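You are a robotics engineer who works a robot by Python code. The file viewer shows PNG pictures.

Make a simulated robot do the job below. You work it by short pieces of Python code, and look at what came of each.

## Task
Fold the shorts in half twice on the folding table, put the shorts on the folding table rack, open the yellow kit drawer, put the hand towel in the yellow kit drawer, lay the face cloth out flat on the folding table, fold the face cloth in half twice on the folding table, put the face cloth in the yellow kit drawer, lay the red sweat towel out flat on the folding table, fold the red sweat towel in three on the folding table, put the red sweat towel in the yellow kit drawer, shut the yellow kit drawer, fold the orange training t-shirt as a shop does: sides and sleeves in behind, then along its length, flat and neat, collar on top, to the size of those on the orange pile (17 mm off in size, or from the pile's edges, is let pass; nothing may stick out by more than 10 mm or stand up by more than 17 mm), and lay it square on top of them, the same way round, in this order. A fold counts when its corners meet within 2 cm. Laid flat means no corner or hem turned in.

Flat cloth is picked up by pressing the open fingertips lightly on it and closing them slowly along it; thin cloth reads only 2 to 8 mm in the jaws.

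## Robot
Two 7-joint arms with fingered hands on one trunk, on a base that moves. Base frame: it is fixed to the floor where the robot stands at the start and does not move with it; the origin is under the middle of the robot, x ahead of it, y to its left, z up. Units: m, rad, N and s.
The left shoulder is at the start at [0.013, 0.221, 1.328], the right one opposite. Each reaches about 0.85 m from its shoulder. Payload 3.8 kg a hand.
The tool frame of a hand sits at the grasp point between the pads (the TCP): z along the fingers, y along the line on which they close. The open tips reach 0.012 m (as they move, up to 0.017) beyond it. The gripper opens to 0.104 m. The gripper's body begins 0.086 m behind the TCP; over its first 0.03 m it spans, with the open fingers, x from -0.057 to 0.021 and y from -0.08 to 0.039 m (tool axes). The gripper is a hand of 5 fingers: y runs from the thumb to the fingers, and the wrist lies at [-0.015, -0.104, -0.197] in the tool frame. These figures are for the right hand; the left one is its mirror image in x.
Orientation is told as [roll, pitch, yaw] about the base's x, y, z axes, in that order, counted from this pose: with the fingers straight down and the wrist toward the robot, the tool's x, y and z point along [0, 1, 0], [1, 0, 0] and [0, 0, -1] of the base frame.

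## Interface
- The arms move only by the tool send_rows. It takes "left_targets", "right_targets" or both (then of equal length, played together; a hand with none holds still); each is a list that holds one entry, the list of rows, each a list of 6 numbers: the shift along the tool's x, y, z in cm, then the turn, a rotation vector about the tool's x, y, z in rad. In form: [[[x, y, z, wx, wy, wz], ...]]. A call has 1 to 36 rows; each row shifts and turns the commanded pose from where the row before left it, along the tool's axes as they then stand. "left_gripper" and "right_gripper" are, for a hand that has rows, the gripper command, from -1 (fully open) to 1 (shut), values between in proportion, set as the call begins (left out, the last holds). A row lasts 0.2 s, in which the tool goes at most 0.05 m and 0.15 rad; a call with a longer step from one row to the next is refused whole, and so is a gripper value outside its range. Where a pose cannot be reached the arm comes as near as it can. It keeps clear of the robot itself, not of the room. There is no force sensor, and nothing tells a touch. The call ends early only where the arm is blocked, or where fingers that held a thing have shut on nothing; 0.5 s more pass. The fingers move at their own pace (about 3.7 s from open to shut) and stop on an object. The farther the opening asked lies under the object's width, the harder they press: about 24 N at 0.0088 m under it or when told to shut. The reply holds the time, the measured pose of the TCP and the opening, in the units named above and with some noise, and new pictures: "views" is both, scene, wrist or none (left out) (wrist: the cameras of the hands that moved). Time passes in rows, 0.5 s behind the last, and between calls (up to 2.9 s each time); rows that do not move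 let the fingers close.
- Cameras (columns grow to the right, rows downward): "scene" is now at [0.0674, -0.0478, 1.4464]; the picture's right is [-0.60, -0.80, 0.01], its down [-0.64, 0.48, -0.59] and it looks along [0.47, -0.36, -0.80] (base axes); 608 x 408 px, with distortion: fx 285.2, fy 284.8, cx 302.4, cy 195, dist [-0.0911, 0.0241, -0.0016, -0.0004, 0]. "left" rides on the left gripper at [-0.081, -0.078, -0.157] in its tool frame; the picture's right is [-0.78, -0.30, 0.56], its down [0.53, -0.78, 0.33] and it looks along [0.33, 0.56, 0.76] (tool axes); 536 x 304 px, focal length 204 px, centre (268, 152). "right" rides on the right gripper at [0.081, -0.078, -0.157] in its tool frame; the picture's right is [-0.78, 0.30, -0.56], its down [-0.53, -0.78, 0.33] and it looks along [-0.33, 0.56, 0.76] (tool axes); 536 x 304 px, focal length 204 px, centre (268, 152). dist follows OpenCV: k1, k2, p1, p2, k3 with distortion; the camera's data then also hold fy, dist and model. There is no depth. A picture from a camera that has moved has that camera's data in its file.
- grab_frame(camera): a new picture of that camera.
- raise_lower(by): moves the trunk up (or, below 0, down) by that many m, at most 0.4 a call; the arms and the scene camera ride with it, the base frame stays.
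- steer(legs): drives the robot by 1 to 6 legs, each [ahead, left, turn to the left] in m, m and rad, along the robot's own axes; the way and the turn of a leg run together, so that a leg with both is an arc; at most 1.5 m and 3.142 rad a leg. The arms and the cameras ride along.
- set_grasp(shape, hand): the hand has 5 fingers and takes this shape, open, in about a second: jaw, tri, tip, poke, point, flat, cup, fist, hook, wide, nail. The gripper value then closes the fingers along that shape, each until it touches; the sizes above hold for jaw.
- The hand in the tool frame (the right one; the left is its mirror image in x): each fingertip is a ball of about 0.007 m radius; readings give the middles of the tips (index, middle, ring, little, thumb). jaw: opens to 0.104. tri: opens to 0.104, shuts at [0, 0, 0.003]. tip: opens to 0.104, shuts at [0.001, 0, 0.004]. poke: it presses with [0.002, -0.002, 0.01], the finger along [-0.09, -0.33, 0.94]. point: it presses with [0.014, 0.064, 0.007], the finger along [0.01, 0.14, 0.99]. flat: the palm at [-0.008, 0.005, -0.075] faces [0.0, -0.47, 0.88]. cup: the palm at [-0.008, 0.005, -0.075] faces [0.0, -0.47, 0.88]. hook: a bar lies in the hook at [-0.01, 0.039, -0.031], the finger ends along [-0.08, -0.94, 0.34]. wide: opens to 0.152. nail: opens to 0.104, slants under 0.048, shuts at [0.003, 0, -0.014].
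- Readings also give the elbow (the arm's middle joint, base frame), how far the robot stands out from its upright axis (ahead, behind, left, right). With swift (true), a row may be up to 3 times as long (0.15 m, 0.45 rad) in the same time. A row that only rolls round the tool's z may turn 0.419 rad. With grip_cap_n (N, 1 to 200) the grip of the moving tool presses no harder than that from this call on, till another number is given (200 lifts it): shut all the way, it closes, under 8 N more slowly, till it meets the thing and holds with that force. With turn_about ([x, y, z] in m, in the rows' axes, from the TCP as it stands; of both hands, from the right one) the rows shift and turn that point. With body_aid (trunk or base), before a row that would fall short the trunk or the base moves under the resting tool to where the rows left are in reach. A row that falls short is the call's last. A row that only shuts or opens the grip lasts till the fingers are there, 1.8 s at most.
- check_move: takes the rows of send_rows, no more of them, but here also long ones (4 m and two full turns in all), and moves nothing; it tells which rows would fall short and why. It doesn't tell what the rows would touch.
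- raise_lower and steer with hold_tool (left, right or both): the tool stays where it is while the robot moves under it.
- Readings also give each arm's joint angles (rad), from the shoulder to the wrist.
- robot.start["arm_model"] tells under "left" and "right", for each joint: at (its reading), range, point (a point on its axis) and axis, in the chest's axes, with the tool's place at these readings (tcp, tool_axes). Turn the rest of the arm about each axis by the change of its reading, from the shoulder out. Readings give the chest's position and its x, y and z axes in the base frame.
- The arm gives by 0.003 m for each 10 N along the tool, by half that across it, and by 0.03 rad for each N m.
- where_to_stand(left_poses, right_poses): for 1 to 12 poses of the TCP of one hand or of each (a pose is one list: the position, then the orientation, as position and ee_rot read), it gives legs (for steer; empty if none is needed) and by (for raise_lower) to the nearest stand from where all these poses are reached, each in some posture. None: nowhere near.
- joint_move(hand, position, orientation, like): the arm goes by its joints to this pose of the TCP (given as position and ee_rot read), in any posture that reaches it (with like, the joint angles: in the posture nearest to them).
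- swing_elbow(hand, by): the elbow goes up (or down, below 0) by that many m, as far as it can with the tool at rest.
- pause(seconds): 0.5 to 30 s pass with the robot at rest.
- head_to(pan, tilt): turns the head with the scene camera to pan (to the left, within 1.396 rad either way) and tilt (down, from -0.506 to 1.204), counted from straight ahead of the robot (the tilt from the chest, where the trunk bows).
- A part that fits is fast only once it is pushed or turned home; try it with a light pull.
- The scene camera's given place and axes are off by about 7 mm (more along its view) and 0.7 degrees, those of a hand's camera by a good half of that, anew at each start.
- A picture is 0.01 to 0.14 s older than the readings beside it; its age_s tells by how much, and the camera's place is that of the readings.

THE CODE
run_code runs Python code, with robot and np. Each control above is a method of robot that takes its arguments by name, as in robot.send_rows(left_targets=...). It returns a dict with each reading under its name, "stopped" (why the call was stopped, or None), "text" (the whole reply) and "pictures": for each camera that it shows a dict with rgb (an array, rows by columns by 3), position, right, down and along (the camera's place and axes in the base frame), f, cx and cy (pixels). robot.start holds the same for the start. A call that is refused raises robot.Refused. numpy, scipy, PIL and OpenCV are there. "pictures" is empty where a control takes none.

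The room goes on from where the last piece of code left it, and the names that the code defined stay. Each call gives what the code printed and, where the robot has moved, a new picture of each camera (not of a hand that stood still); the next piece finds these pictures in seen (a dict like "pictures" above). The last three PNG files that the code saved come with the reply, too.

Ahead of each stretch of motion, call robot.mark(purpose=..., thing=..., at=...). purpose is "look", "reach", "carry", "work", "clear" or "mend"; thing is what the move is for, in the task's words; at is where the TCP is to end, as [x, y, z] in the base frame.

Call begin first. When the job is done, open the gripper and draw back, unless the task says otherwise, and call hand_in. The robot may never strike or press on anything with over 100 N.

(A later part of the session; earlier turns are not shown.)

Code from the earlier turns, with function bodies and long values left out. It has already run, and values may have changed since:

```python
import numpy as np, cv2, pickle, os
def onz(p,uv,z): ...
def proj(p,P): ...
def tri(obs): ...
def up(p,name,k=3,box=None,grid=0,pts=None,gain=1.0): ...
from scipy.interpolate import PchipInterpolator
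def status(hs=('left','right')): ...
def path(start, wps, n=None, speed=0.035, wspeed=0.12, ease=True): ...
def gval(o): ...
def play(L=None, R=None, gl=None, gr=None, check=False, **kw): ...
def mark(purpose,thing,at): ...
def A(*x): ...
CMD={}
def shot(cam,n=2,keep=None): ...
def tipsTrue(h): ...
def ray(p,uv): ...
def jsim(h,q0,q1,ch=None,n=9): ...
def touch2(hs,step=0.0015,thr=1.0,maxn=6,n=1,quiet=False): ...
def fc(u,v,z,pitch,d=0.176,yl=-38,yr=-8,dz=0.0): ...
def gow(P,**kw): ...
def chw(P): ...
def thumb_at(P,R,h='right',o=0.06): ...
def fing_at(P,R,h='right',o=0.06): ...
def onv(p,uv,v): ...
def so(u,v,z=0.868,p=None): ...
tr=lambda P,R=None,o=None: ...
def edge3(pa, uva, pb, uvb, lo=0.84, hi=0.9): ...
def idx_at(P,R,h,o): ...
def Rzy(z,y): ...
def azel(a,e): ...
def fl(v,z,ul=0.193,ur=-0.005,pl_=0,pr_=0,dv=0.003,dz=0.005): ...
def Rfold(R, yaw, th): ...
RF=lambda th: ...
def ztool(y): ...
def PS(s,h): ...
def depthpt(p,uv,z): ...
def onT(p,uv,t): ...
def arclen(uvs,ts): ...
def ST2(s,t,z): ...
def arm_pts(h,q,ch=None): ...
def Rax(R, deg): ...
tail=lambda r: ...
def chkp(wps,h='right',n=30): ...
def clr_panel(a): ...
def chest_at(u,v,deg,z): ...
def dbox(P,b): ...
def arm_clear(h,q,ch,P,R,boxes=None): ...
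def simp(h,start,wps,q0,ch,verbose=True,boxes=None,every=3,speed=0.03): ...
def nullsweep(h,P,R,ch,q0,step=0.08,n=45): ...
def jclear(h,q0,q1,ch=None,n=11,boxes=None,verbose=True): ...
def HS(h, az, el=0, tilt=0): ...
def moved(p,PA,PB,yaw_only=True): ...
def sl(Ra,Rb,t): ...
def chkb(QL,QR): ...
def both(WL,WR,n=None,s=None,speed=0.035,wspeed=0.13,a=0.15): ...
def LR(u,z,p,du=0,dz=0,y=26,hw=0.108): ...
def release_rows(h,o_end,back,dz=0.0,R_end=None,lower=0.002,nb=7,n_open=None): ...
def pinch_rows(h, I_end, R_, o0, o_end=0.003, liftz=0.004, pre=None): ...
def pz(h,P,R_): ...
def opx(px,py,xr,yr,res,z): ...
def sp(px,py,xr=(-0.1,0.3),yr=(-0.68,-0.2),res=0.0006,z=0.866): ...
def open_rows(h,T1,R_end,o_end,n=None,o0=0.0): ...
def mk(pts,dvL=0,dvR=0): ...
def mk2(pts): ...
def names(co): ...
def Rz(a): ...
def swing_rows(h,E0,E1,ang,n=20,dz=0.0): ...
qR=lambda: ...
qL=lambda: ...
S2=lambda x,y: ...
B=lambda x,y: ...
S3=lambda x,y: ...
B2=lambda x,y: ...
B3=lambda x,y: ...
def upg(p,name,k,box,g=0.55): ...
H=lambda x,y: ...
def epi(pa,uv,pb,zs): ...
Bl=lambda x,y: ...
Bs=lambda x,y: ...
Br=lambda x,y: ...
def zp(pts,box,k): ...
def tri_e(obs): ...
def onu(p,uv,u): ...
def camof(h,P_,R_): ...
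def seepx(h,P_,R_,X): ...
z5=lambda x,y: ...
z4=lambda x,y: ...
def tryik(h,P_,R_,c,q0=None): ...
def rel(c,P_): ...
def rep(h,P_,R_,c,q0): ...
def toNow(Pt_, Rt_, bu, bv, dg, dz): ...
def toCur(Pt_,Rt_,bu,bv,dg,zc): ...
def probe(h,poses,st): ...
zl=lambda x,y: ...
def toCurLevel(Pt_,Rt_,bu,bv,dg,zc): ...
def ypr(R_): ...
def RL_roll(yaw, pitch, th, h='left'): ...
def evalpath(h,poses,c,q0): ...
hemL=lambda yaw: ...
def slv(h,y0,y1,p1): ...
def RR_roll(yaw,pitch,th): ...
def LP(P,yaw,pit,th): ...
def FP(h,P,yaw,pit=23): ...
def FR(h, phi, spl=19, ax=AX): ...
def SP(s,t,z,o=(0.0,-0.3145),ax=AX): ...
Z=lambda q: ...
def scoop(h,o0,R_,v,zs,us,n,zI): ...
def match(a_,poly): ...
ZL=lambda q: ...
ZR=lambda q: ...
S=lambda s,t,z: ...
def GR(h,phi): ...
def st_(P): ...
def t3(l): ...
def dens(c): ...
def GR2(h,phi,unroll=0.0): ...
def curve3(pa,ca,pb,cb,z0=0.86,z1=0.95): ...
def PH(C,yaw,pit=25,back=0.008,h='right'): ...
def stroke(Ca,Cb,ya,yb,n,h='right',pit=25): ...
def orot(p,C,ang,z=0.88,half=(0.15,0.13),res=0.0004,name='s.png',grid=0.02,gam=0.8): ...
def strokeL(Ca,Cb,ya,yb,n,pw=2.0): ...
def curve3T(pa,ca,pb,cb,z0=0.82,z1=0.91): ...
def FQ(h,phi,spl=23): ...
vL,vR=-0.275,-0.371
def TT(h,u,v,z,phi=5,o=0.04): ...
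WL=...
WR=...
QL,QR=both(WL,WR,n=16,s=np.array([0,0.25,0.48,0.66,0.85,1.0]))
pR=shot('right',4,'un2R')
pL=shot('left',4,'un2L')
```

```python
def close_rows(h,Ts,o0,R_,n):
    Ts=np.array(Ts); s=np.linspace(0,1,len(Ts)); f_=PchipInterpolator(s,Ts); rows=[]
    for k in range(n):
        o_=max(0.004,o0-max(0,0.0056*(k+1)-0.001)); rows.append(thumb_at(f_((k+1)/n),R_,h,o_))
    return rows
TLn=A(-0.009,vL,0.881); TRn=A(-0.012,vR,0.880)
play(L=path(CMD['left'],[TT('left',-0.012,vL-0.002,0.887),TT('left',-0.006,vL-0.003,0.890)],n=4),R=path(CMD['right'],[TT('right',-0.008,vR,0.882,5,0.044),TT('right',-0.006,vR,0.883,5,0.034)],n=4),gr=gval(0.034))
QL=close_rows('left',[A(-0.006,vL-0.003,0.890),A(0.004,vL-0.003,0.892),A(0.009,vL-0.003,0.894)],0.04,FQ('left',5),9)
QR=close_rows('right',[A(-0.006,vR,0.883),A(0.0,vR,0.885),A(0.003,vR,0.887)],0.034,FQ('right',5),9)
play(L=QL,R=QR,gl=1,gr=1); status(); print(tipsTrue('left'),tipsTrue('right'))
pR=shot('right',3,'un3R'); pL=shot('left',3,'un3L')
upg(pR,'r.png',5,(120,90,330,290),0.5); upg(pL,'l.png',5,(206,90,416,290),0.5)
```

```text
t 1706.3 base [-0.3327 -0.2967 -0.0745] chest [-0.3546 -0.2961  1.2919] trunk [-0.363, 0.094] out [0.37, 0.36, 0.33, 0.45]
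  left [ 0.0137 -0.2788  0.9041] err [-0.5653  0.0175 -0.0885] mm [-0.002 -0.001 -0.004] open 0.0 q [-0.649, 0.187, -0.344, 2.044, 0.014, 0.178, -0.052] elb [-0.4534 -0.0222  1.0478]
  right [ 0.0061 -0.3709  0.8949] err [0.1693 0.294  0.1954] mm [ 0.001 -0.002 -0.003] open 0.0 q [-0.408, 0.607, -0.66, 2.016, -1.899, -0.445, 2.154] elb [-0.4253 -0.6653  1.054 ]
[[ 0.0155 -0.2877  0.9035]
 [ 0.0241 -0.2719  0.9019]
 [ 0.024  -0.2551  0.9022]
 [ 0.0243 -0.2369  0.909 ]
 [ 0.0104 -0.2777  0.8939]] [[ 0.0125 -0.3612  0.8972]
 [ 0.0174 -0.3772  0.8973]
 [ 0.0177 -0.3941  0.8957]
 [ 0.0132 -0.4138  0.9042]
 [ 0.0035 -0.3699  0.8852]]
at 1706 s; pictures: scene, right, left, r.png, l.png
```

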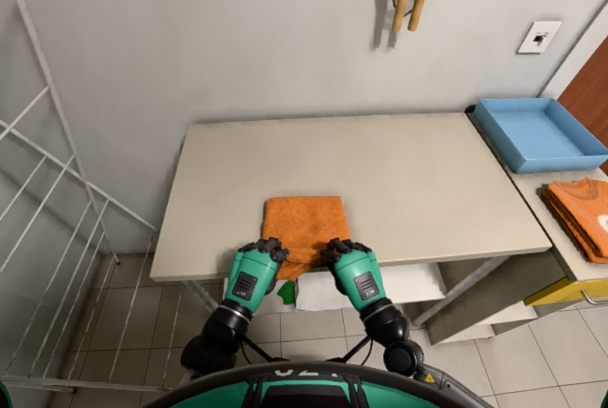

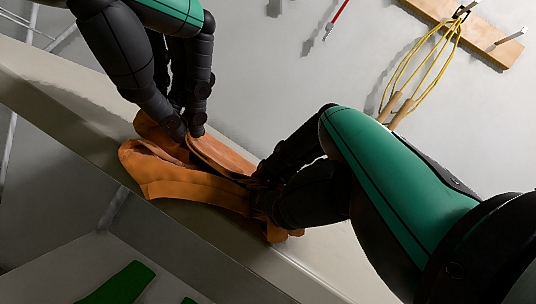

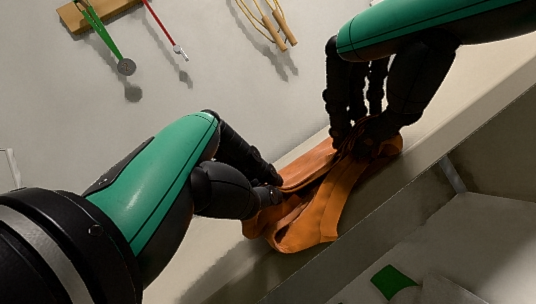

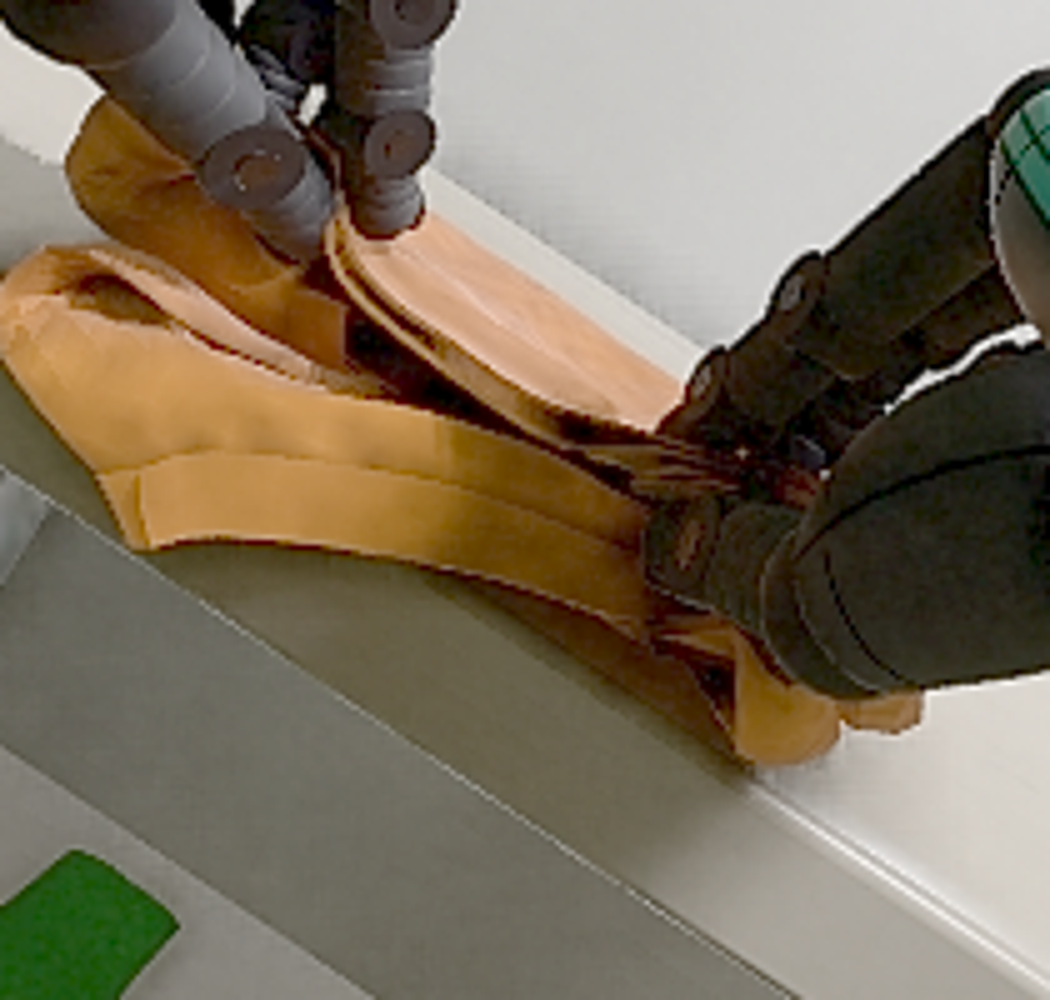

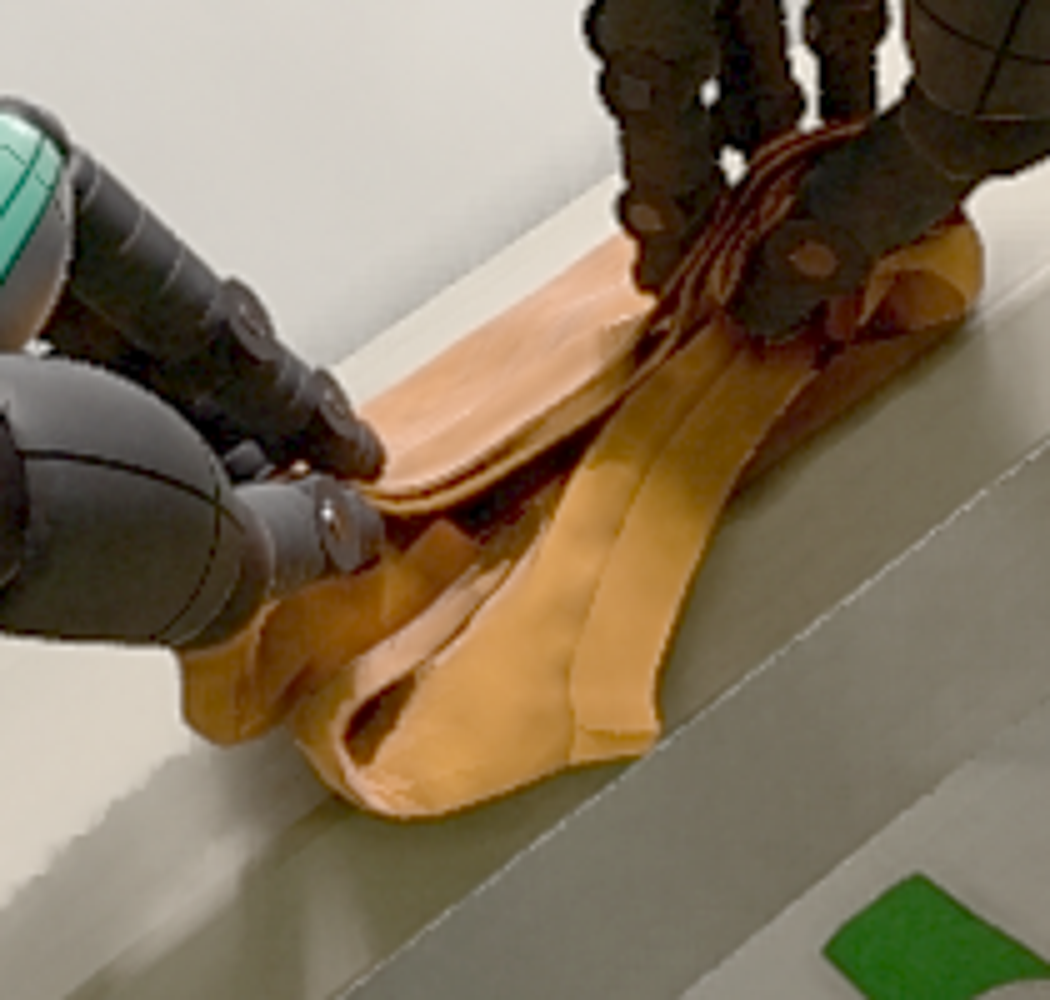

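```python
PL0,PR0=CMD['left'][0].copy(),CMD['right'][0].copy()
WL=[(PL0+A(0.006,0,0.022),FQ('left',9)),(PL0+A(0.022,0,0.052),FQ('left',16))]
WR=[(PR0+A(0.006,0,0.024),FQ('right',9)),(PR0+A(0.022,0,0.056),FQ('right',16))]
QL,QR=both(WL,WR,n=7)
if chkb(QL,QR):
    play(L=QL,R=QR); status()
    pR=shot('right',3,'un4R'); pL=shot('left',3,'un4L')
    upg(pR,'r.png',4,(70,80,330,304),0.5); upg(pL,'l.png',4,(206,80,466,304),0.5)
```

```text
left max step 0.98 0.035
right max step 1.03 0.035
['every row is in reach']
t 1708.4 base [-0.3327 -0.2967 -0.0745] chest [-0.3545 -0.2961  1.2919] trunk [-0.363, 0.094] out [0.39, 0.36, 0.32, 0.46]
  left [ 0.0358 -0.279   0.956 ] err [-0.4705 -0.1336 -0.1885] mm [-0.004 -0.005 -0.007] open 0.0 q [-0.592, 0.173, -0.328, 2.286, 0.063, -0.297, -0.007] elb [-0.4392 -0.0275  1.039 ]
  right [ 0.0286 -0.371   0.9516] err [0.6752 0.1736 0.8954] mm [-0.001  0.001 -0.001] open 0.0 q [-0.318, 0.674, -0.616, 2.276, -0.754, -0.471, 1.199] elb [-0.3999 -0.684   1.0581]
at 1709 s; pictures: scene, right, left, r.png, l.png
```

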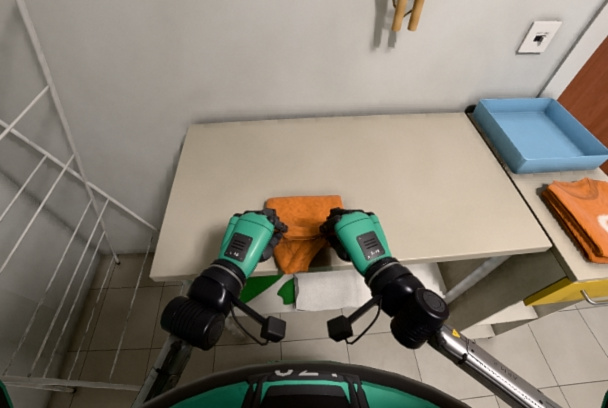

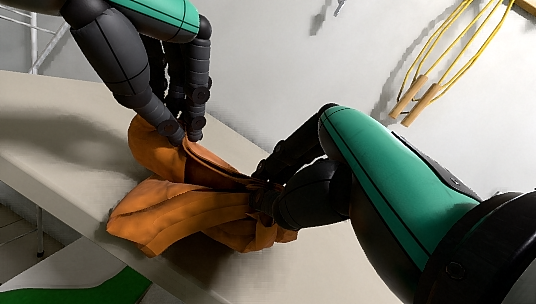

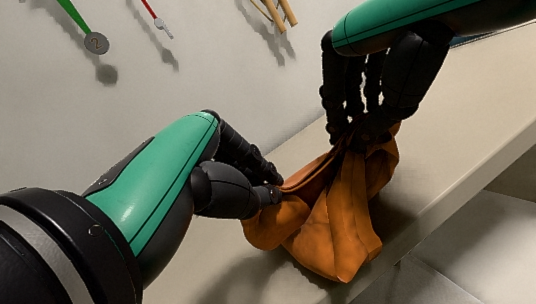

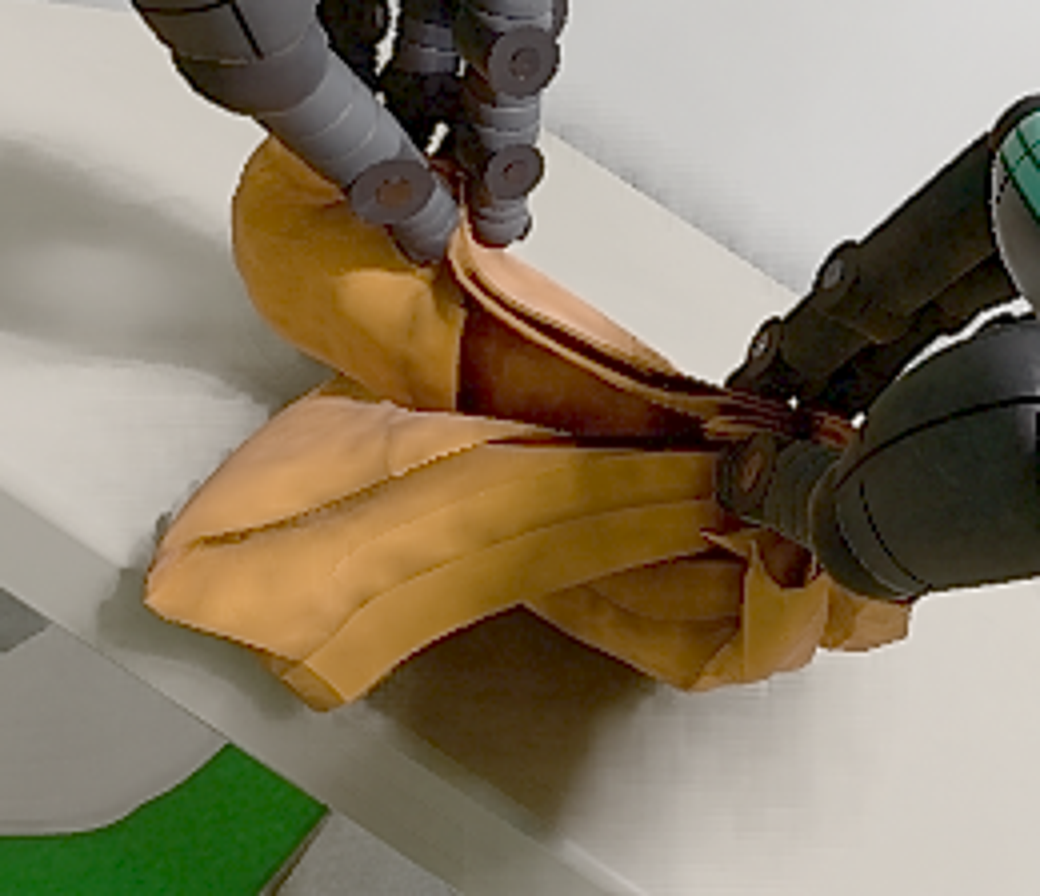

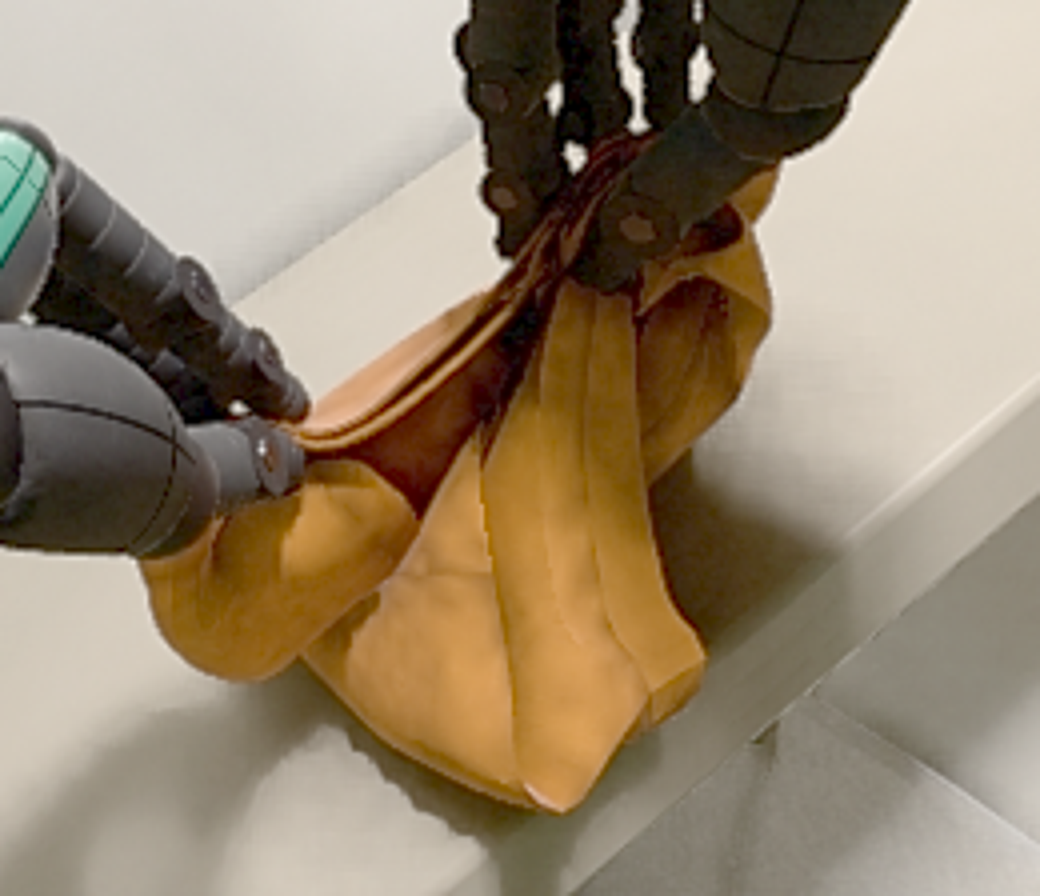

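```python
WL=[(PL0+A(0.004,0,0.035),FQ('left',12)),(PL0+A(-0.008,0,0.026),FQ('left',10))]
WR=[(PR0+A(0.0,0,0.024),FQ('right',12)),(PR0+A(-0.018,0,-0.002),FQ('right',10))]
QL,QR=both(WL,WR,n=7); play(L=QL,R=QR)
T0=tipsTrue('right')[4]; print(T0)
rows=[]
for k in range(9):
    o_=min(0.04,0.0056*(k+1)-0.002); fr=np.clip((k-1.5)/6.5,0,1); fr=fr*fr*(3-2*fr)
    rows.append(thumb_at(T0+A(-0.036,0,0.004)*fr,FQ('right',10),'right',o_))
play(R=rows,gr=gval(0.04)); status()
pR=shot('right',3,'un5R'); pL=shot('left',3,'un5L')
upg(pR,'r.png',4,(70,80,330,304),0.5); upg(pL,'l.png',4,(206,80,466,304),0.5)
```

```text
[-0.0147 -0.3689  0.8863]
t 1712.6 base [-0.3327 -0.2967 -0.0745] chest [-0.3546 -0.296   1.2923] trunk [-0.363, 0.094] out [0.36, 0.36, 0.33, 0.36]
  left [ 0.0049 -0.2788  0.9298] err [-1.3936  0.0154 -0.3885] mm [-0.003 -0.    -0.006] open 0.0 q [-0.707, 0.188, -0.34, 2.201, 0.019, -0.01, -0.042] elb [-0.4667 -0.0209  1.058 ]
  right [-0.0355 -0.3661  0.9106] err [0.4201 0.2676 1.1987] mm [-0.003  0.002 -0.005] open 0.0392 q [-0.845, 0.065, -0.257, 2.182, -1.126, 0.201, 1.002] elb [-0.5358 -0.5163  1.082 ]
at 1713 s; pictures: scene, right, left, r.png, l.png
```

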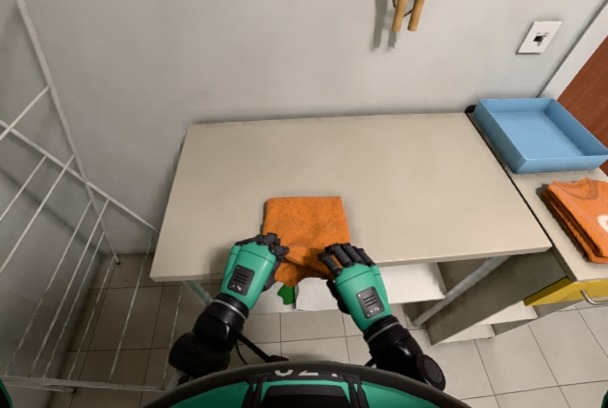

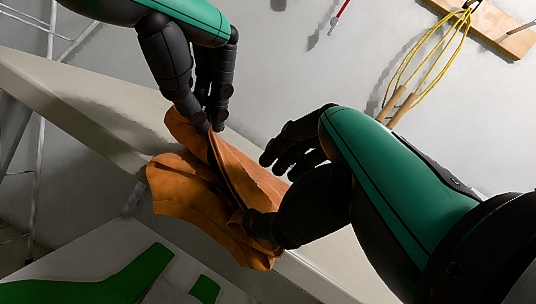

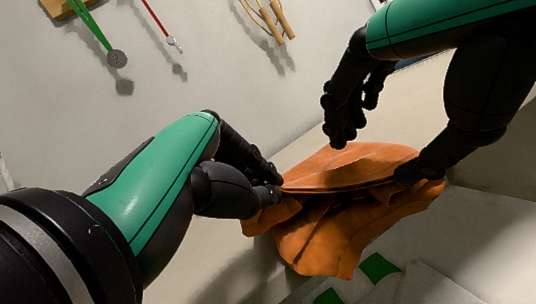

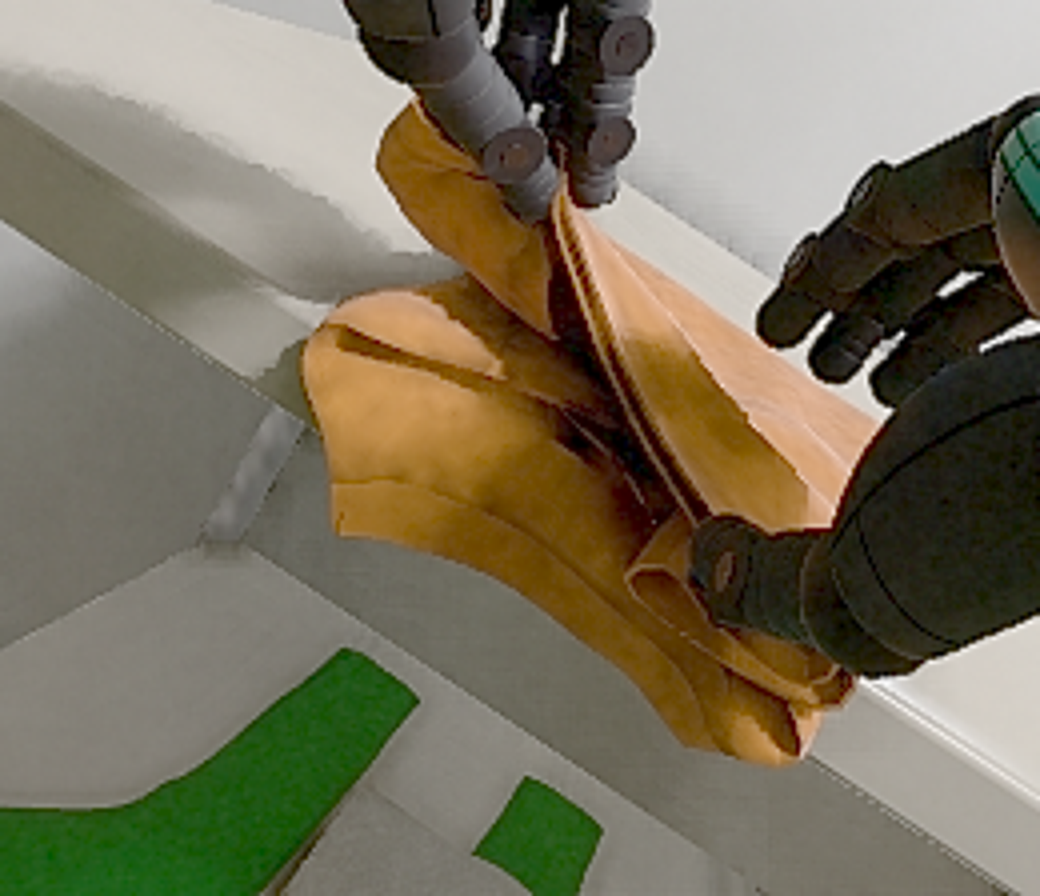

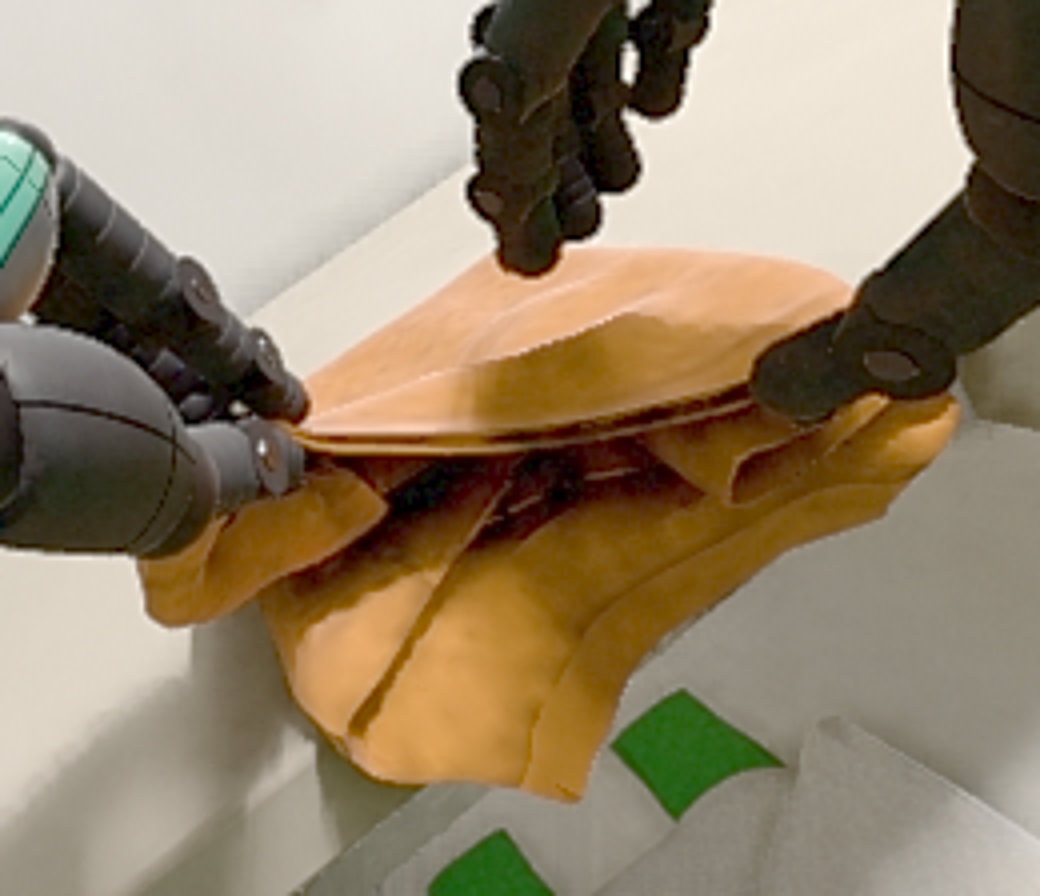

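```python
pS=shot('scene',3,'un5'); up(pS,'s.png',10,(265,225,355,300),grid=10)
print('flap corner',tri([(pR,(227.5,224)),(pL,(389,205))]))
print('tipL',tri([(pR,(154,213)),(pL,(351,280))]),'tipR',tri([(pR,(241,266)),(pL,(428,208))]))
for z in (0.875,0.885,0.895,0.905):
    P=onz(pL,(375,181),z); print(z,P,proj(pR,P),proj(pS,P))
```

```text
flap corner (array([-0.0249, -0.357 ,  0.8592]), [array([ 0.1, -0.1]), array([0.1, 0.1])])
tipL (array([-0.0271, -0.2911,  0.8268]), [array([ 0., -0.]), array([ 0., -0.])]) tipR (array([-0.0203, -0.3923,  0.8268]), [array([ 0.2, -0.1]), array([0.1, 0.2])])
0.875 [-0.0075 -0.3662  0.875 ] [247.4795 209.2518] [325.0781 266.718 ]
0.885 [-0.0231 -0.3579  0.885 ] [242.8033 202.7909] [322.1307 272.3287]
0.895 [-0.0387 -0.3496  0.895 ] [237.2432 195.1086] [318.9925 278.2909]
0.905 [-0.0543 -0.3413  0.905 ] [230.5223 185.8227] [315.6455 284.6366]
at 1713 s; pictures: s.png
```

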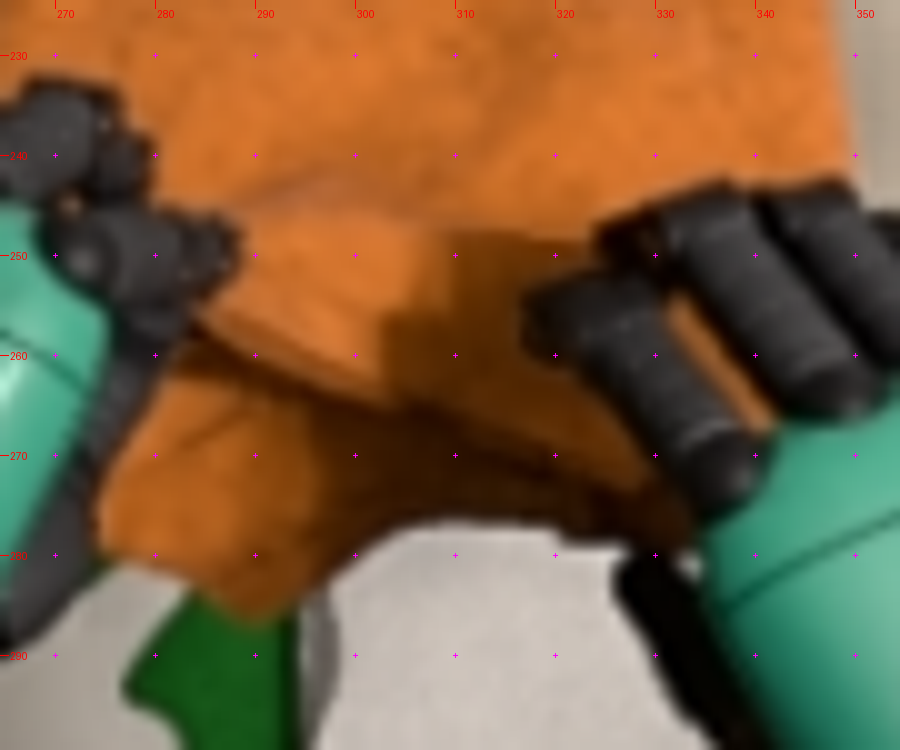

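```python
WL=[(PL0+A(0.004,-0.002,0.062),FQ('left',16))]
WR=[TT('right',-0.045,-0.362,0.893,12)]
QL,QR=both(WL,WR,n=6); play(L=QL,R=QR); print(tipsTrue('right')[[0,4]])
pR=shot('right',3,'un6R'); pL=shot('left',3,'un6L'); pS=shot('scene',3,'un6')
upg(pR,'r.png',4,(70,60,330,290),0.5); upg(pL,'l.png',4,(206,80,466,304),0.5); up(pS,'s.png',10,(265,215,355,295),grid=10)
```

```text
[[-0.0074 -0.3456  0.9311]
 [-0.0445 -0.3614  0.8929]]
at 1714 s; pictures: scene, right, left, r.png, l.png, s.png
```

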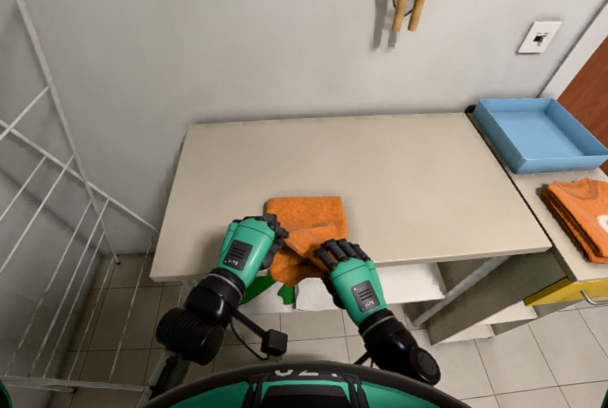

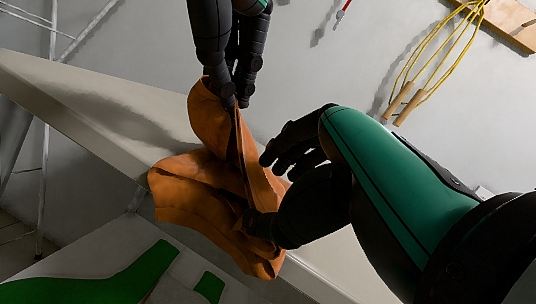

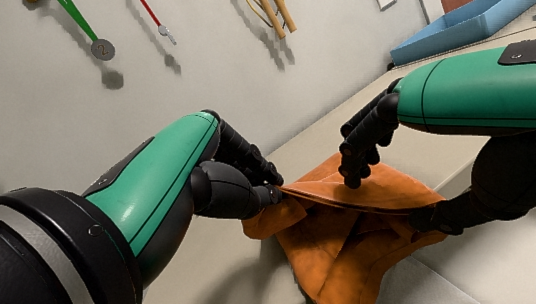

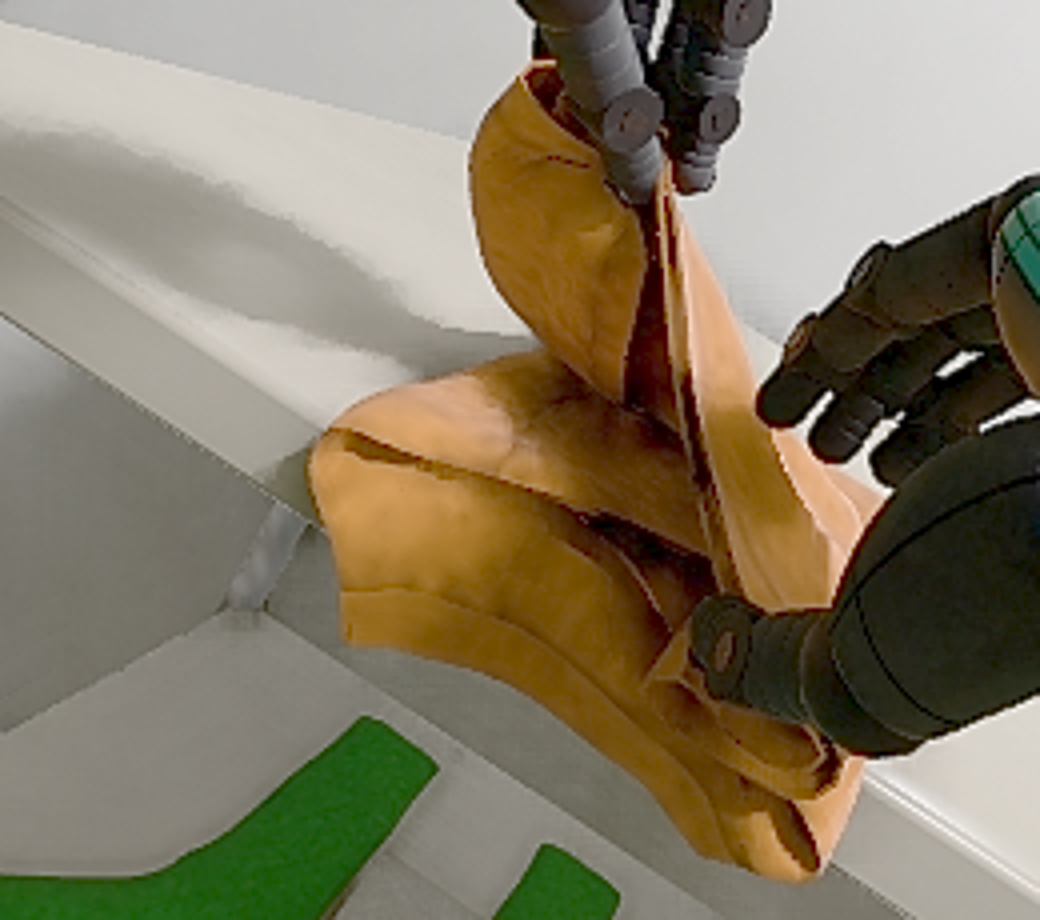

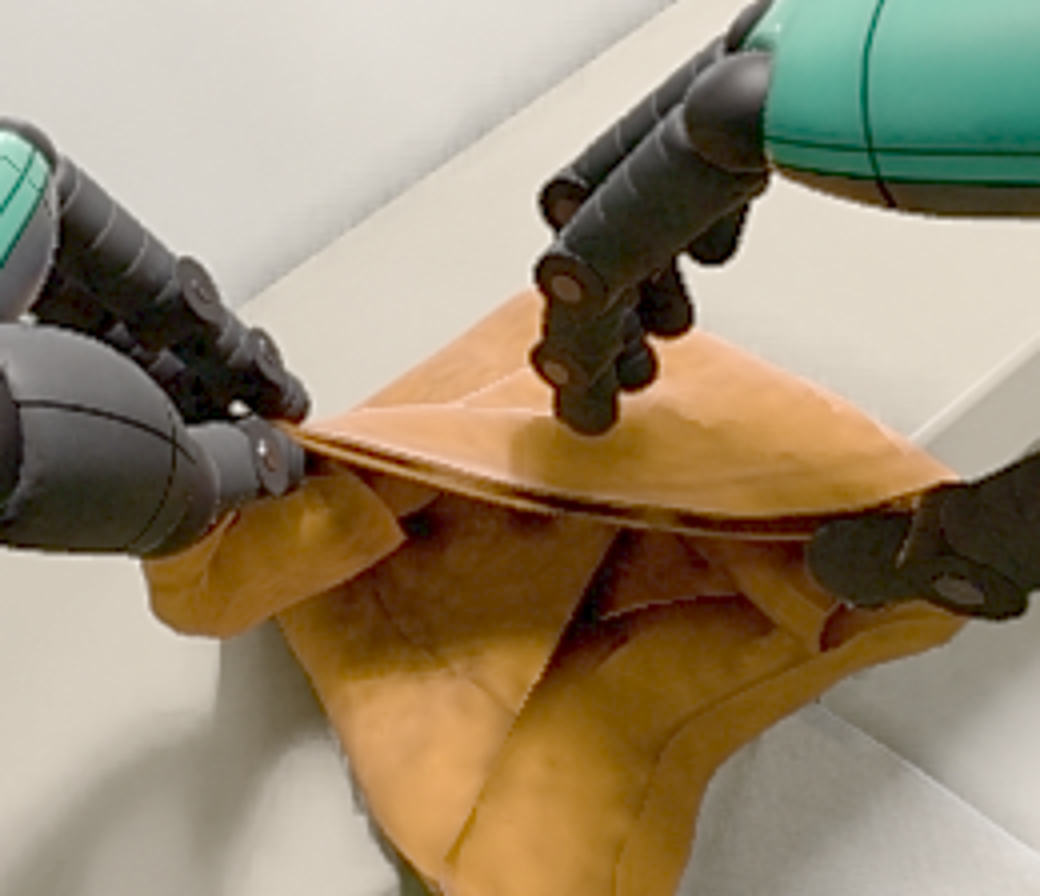

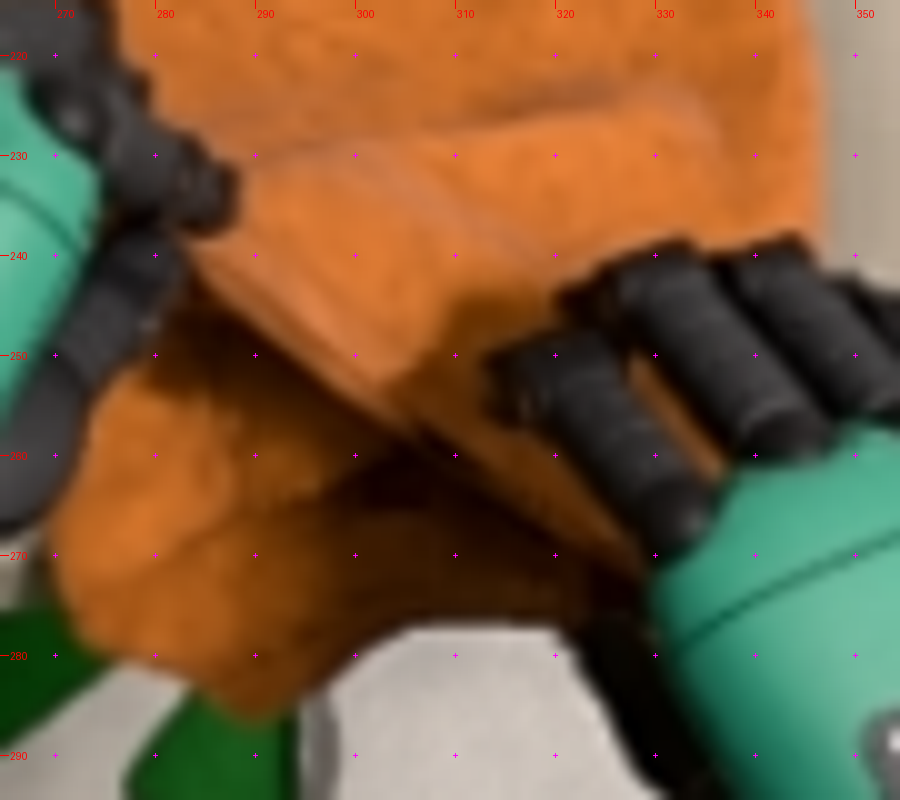

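```python
E=curve3T(pR,[(238,135),(242,163),(246,185),(251,205)],pS,[(283,241),(292,248.5),(305,259),(318,268),(328,273.5),(335,277)],0.86,0.96)
E2=curve3T(pL,[(345,208),(370,213),(390,215),(405,215)],pS,[(283,241),(292,248.5),(305,259),(318,268),(328,273.5),(335,277)],0.86,0.96)
print(tri([(pR,(231.5,232)),(pL,(411,242))]))
```

```text
(238, 135) [-0.0017 -0.3104  0.936 ] 0.1
(242, 163) [-0.0105 -0.3295  0.917 ] 0.1
(246, 185) [-0.0165 -0.3444  0.903 ] 0.2
(251, 205) [-0.0219 -0.3586  0.8915] 0.1
(345, 208) [-0.0059 -0.3259  0.914 ] 0.1
(370, 213) [-0.0123 -0.3419  0.8985] 0.0
(390, 215) [-0.0185 -0.3549  0.889 ] 0.1
(405, 215) [-0.0227 -0.3653  0.883 ] 0.1
(array([-0.0264, -0.357 ,  0.8597]), [array([-0.8,  0.1]), array([ 0.1, -0.8])])
at 1714 s; pictures: none, as the robot has not moved
```

```python
play(R=path(CMD['right'],[TT('right',-0.032,-0.347,0.886,8),TT('right',-0.010,-0.348,0.8865,5)],n=7))
QR=close_rows('right',[A(-0.010,-0.348,0.8865),A(0.0,-0.353,0.892),A(0.005,-0.356,0.899)],0.04,FQ('right',5),9)
play(R=QR,gr=1); print(tipsTrue('right')[[0,4]])
PR1=CMD['right'][0].copy()
WL=[(CMD['left'][0]+A(0.012,0.002,0.005),FQ('left',19))]; WR=[(PR1+A(0.006,-0.008,0.03),FQ('right',12)),(PR1+A(0.018,-0.016,0.058),FQ('right',19))]
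QL,QR=both([(CMD['left'][0]+A(0.006,0.001,0.002),FQ('left',17))]+WL,WR,n=7); play(L=QL,R=QR); status()
pR=shot('right',3,'un7R'); pL=shot('left',3,'un7L')
upg(pR,'r.png',4,(70,80,330,304),0.5); upg(pL,'l.png',4,(206,80,466,304),0.5)
```

```text
[[ 0.0117 -0.3454  0.9086]
 [ 0.0076 -0.3552  0.9007]]
t 1721.8 base [-0.3327 -0.2967 -0.0745] chest [-0.3545 -0.2961  1.2919] trunk [-0.363, 0.094] out [0.39, 0.36, 0.32, 0.36]
  left [ 0.0295 -0.2783  0.9708] err [-0.747   0.5411 -0.3885] mm [-0.004 -0.003 -0.007] open 0.0 q [-0.599, 0.159, -0.328, 2.363, 0.066, -0.422, -0.002] elb [-0.4418 -0.0311  1.0401]
  right [ 0.026  -0.372   0.9648] err [0.6721 0.4629 1.1033] mm [ 0.    -0.002 -0.003] open 0.0 q [-0.6, 0.105, -0.281, 2.339, 0.284, -0.436, -0.243] elb [-0.4791 -0.5311  1.038 ]
at 1722 s; pictures: scene, right, left, r.png, l.png
```

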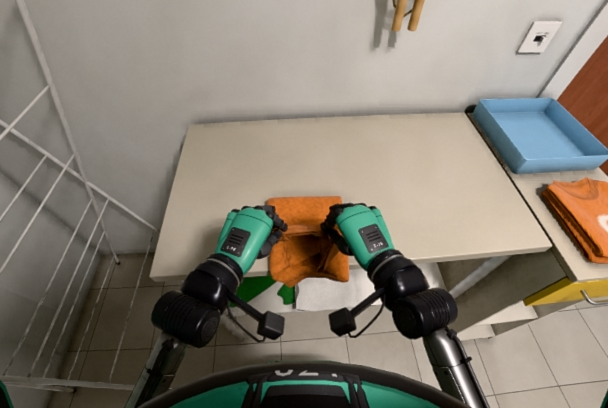

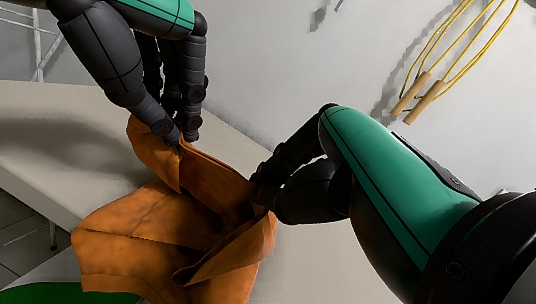

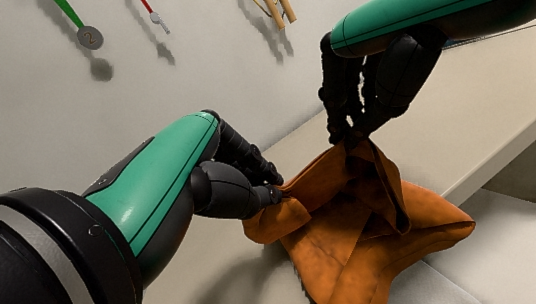

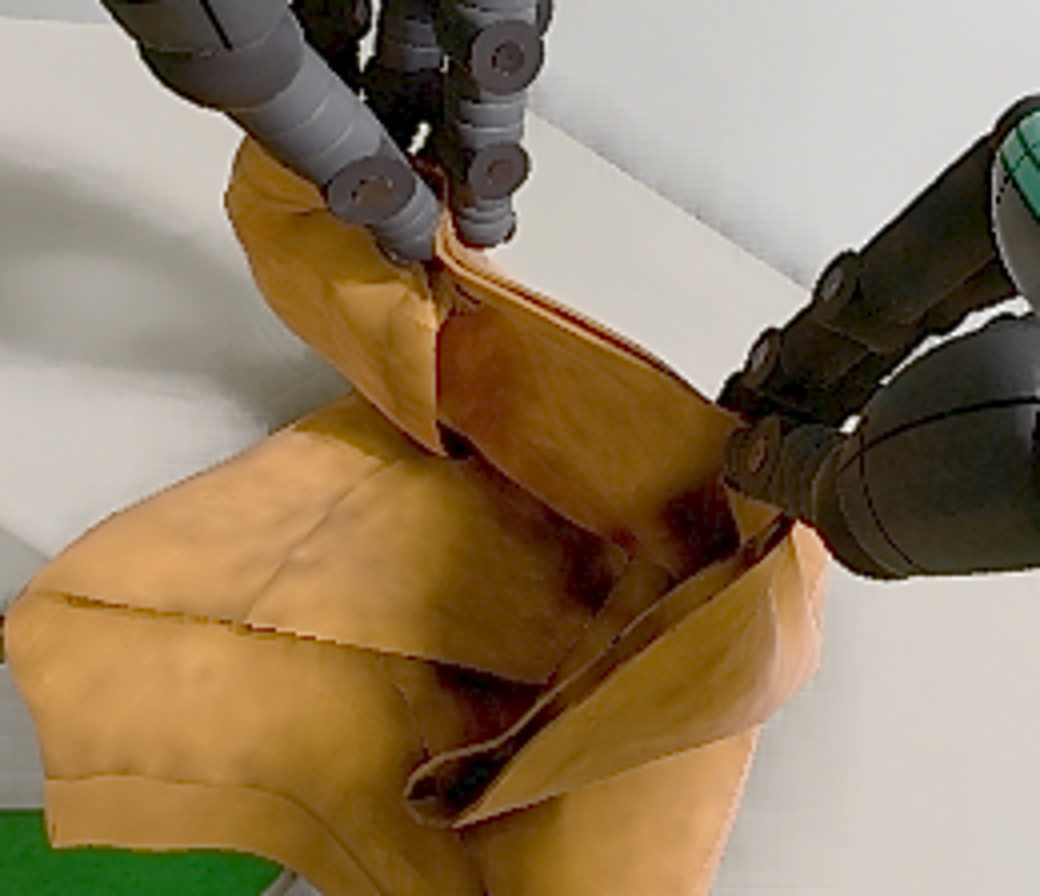

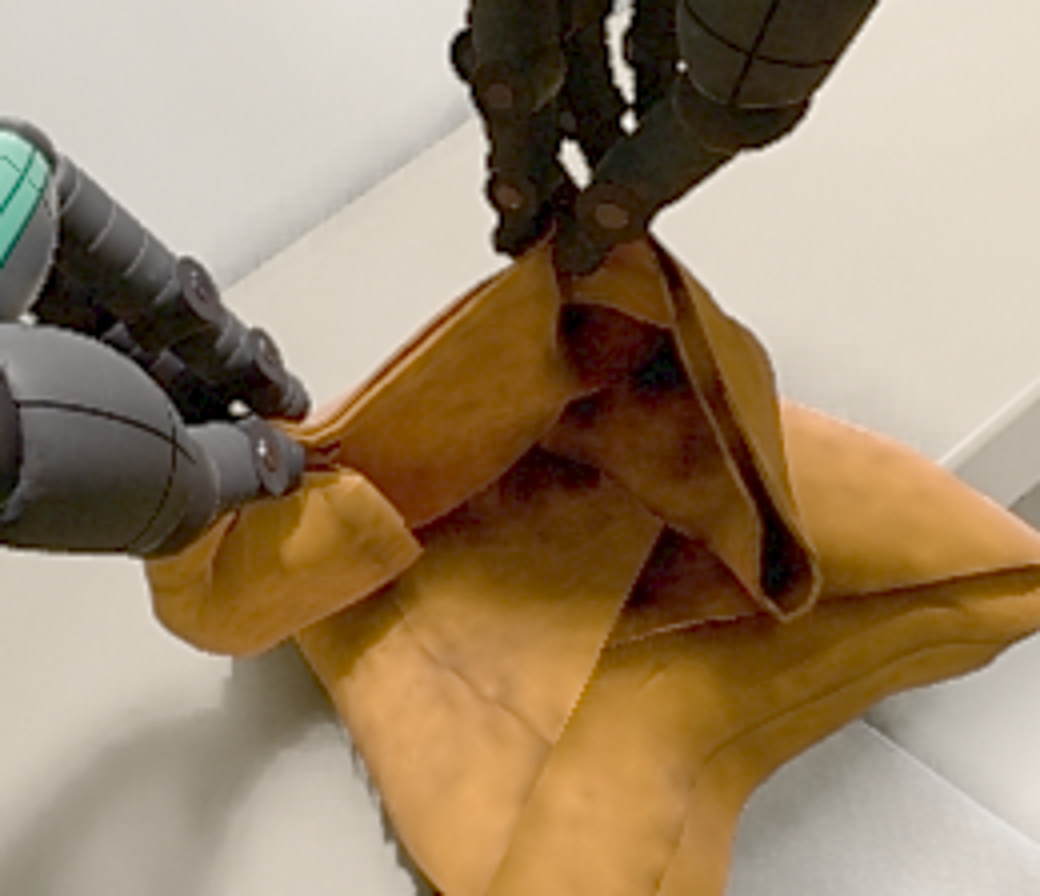

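```python
def UL(u,z,phi,dv=0): return (A(u+0.003,-0.281-0.052*(u-0.03)+dv,z+0.003),FQ('left',phi))
def UR(u,z,phi,dv=0): return (A(u-0.003,-0.374-0.052*(u-0.03)+dv,z),FQ('right',phi))
ks=[(0.07,1.008,30),(0.12,1.032,40),(0.18,1.04,48)]
QL,QR=both([UL(*k) for k in ks],[UR(*k) for k in ks],n=12)
if chkb(QL,QR):
    play(L=QL,R=QR); status()
    pR=shot('right',3,'un8R'); pL=shot('left',3,'un8L'); pS=shot('scene',3,'un8')
    upg(pR,'r.png',4,(70,80,330,304),0.5); upg(pL,'l.png',4,(206,80,466,304),0.5); up(pS,'s.png',6,(235,100,385,295),grid=10)
    for ph in (62,55):
        ks=[(0.25,1.02,54),(0.31,0.97,59),(0.35,0.895,ph)]
        QL,QR=both([UL(*k) for k in ks],[UR(*k) for k in ks],n=12); chkb(QL,QR)
```

```text
left max step 1.77 0.055
right max step 1.77 0.055
['every row is in reach']
t 1724.9 base [-0.3327 -0.2967 -0.0745] chest [-0.3545 -0.2959  1.2919] trunk [-0.363, 0.094] out [0.56, 0.36, 0.34, 0.36]
  left [ 0.1821 -0.2891  1.0432] err [-0.9021 -0.3428  0.2   ] mm [-0.002 -0.    -0.003] open 0.0 q [0.408, 0.22, -0.361, 1.953, 0.417, -1.36, 0.393] elb [-0.1614 -0.0348  1.035 ]
  right [ 0.1776 -0.3815  1.0402] err [0.5594 0.288  0.2   ] mm [ 0.004 -0.002 -0.002] open 0.0 q [0.415, 0.232, -0.36, 1.93, 0.463, -1.339, 0.358] elb [-0.2007 -0.5862  1.0369]
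left max step 2.4 0.033
right max step 2.4 0.033
['left hand would fall short: row 11, 12 (row 11: the arm is stretched; short by 0.008 m and 0.0 rad; the last pose is in reach with the trunk moved by -0.15 m; with body_aid the robot looks for a place from which the rows are in reach)', 'right hand would fall short: row 11, 12 (row 11: the arm is stretched; short by 0.017 m and 0.017 rad; the last pose is in reach with the trunk moved by -0.15 m; with body_aid the robot looks for a place from which the rows are in reach)']
left max step 2.4 0.033
right max step 2.4 0.033
['every row is in reach']
at 1725 s; pictures: scene, right, left, r.png, l.png, s.png
```

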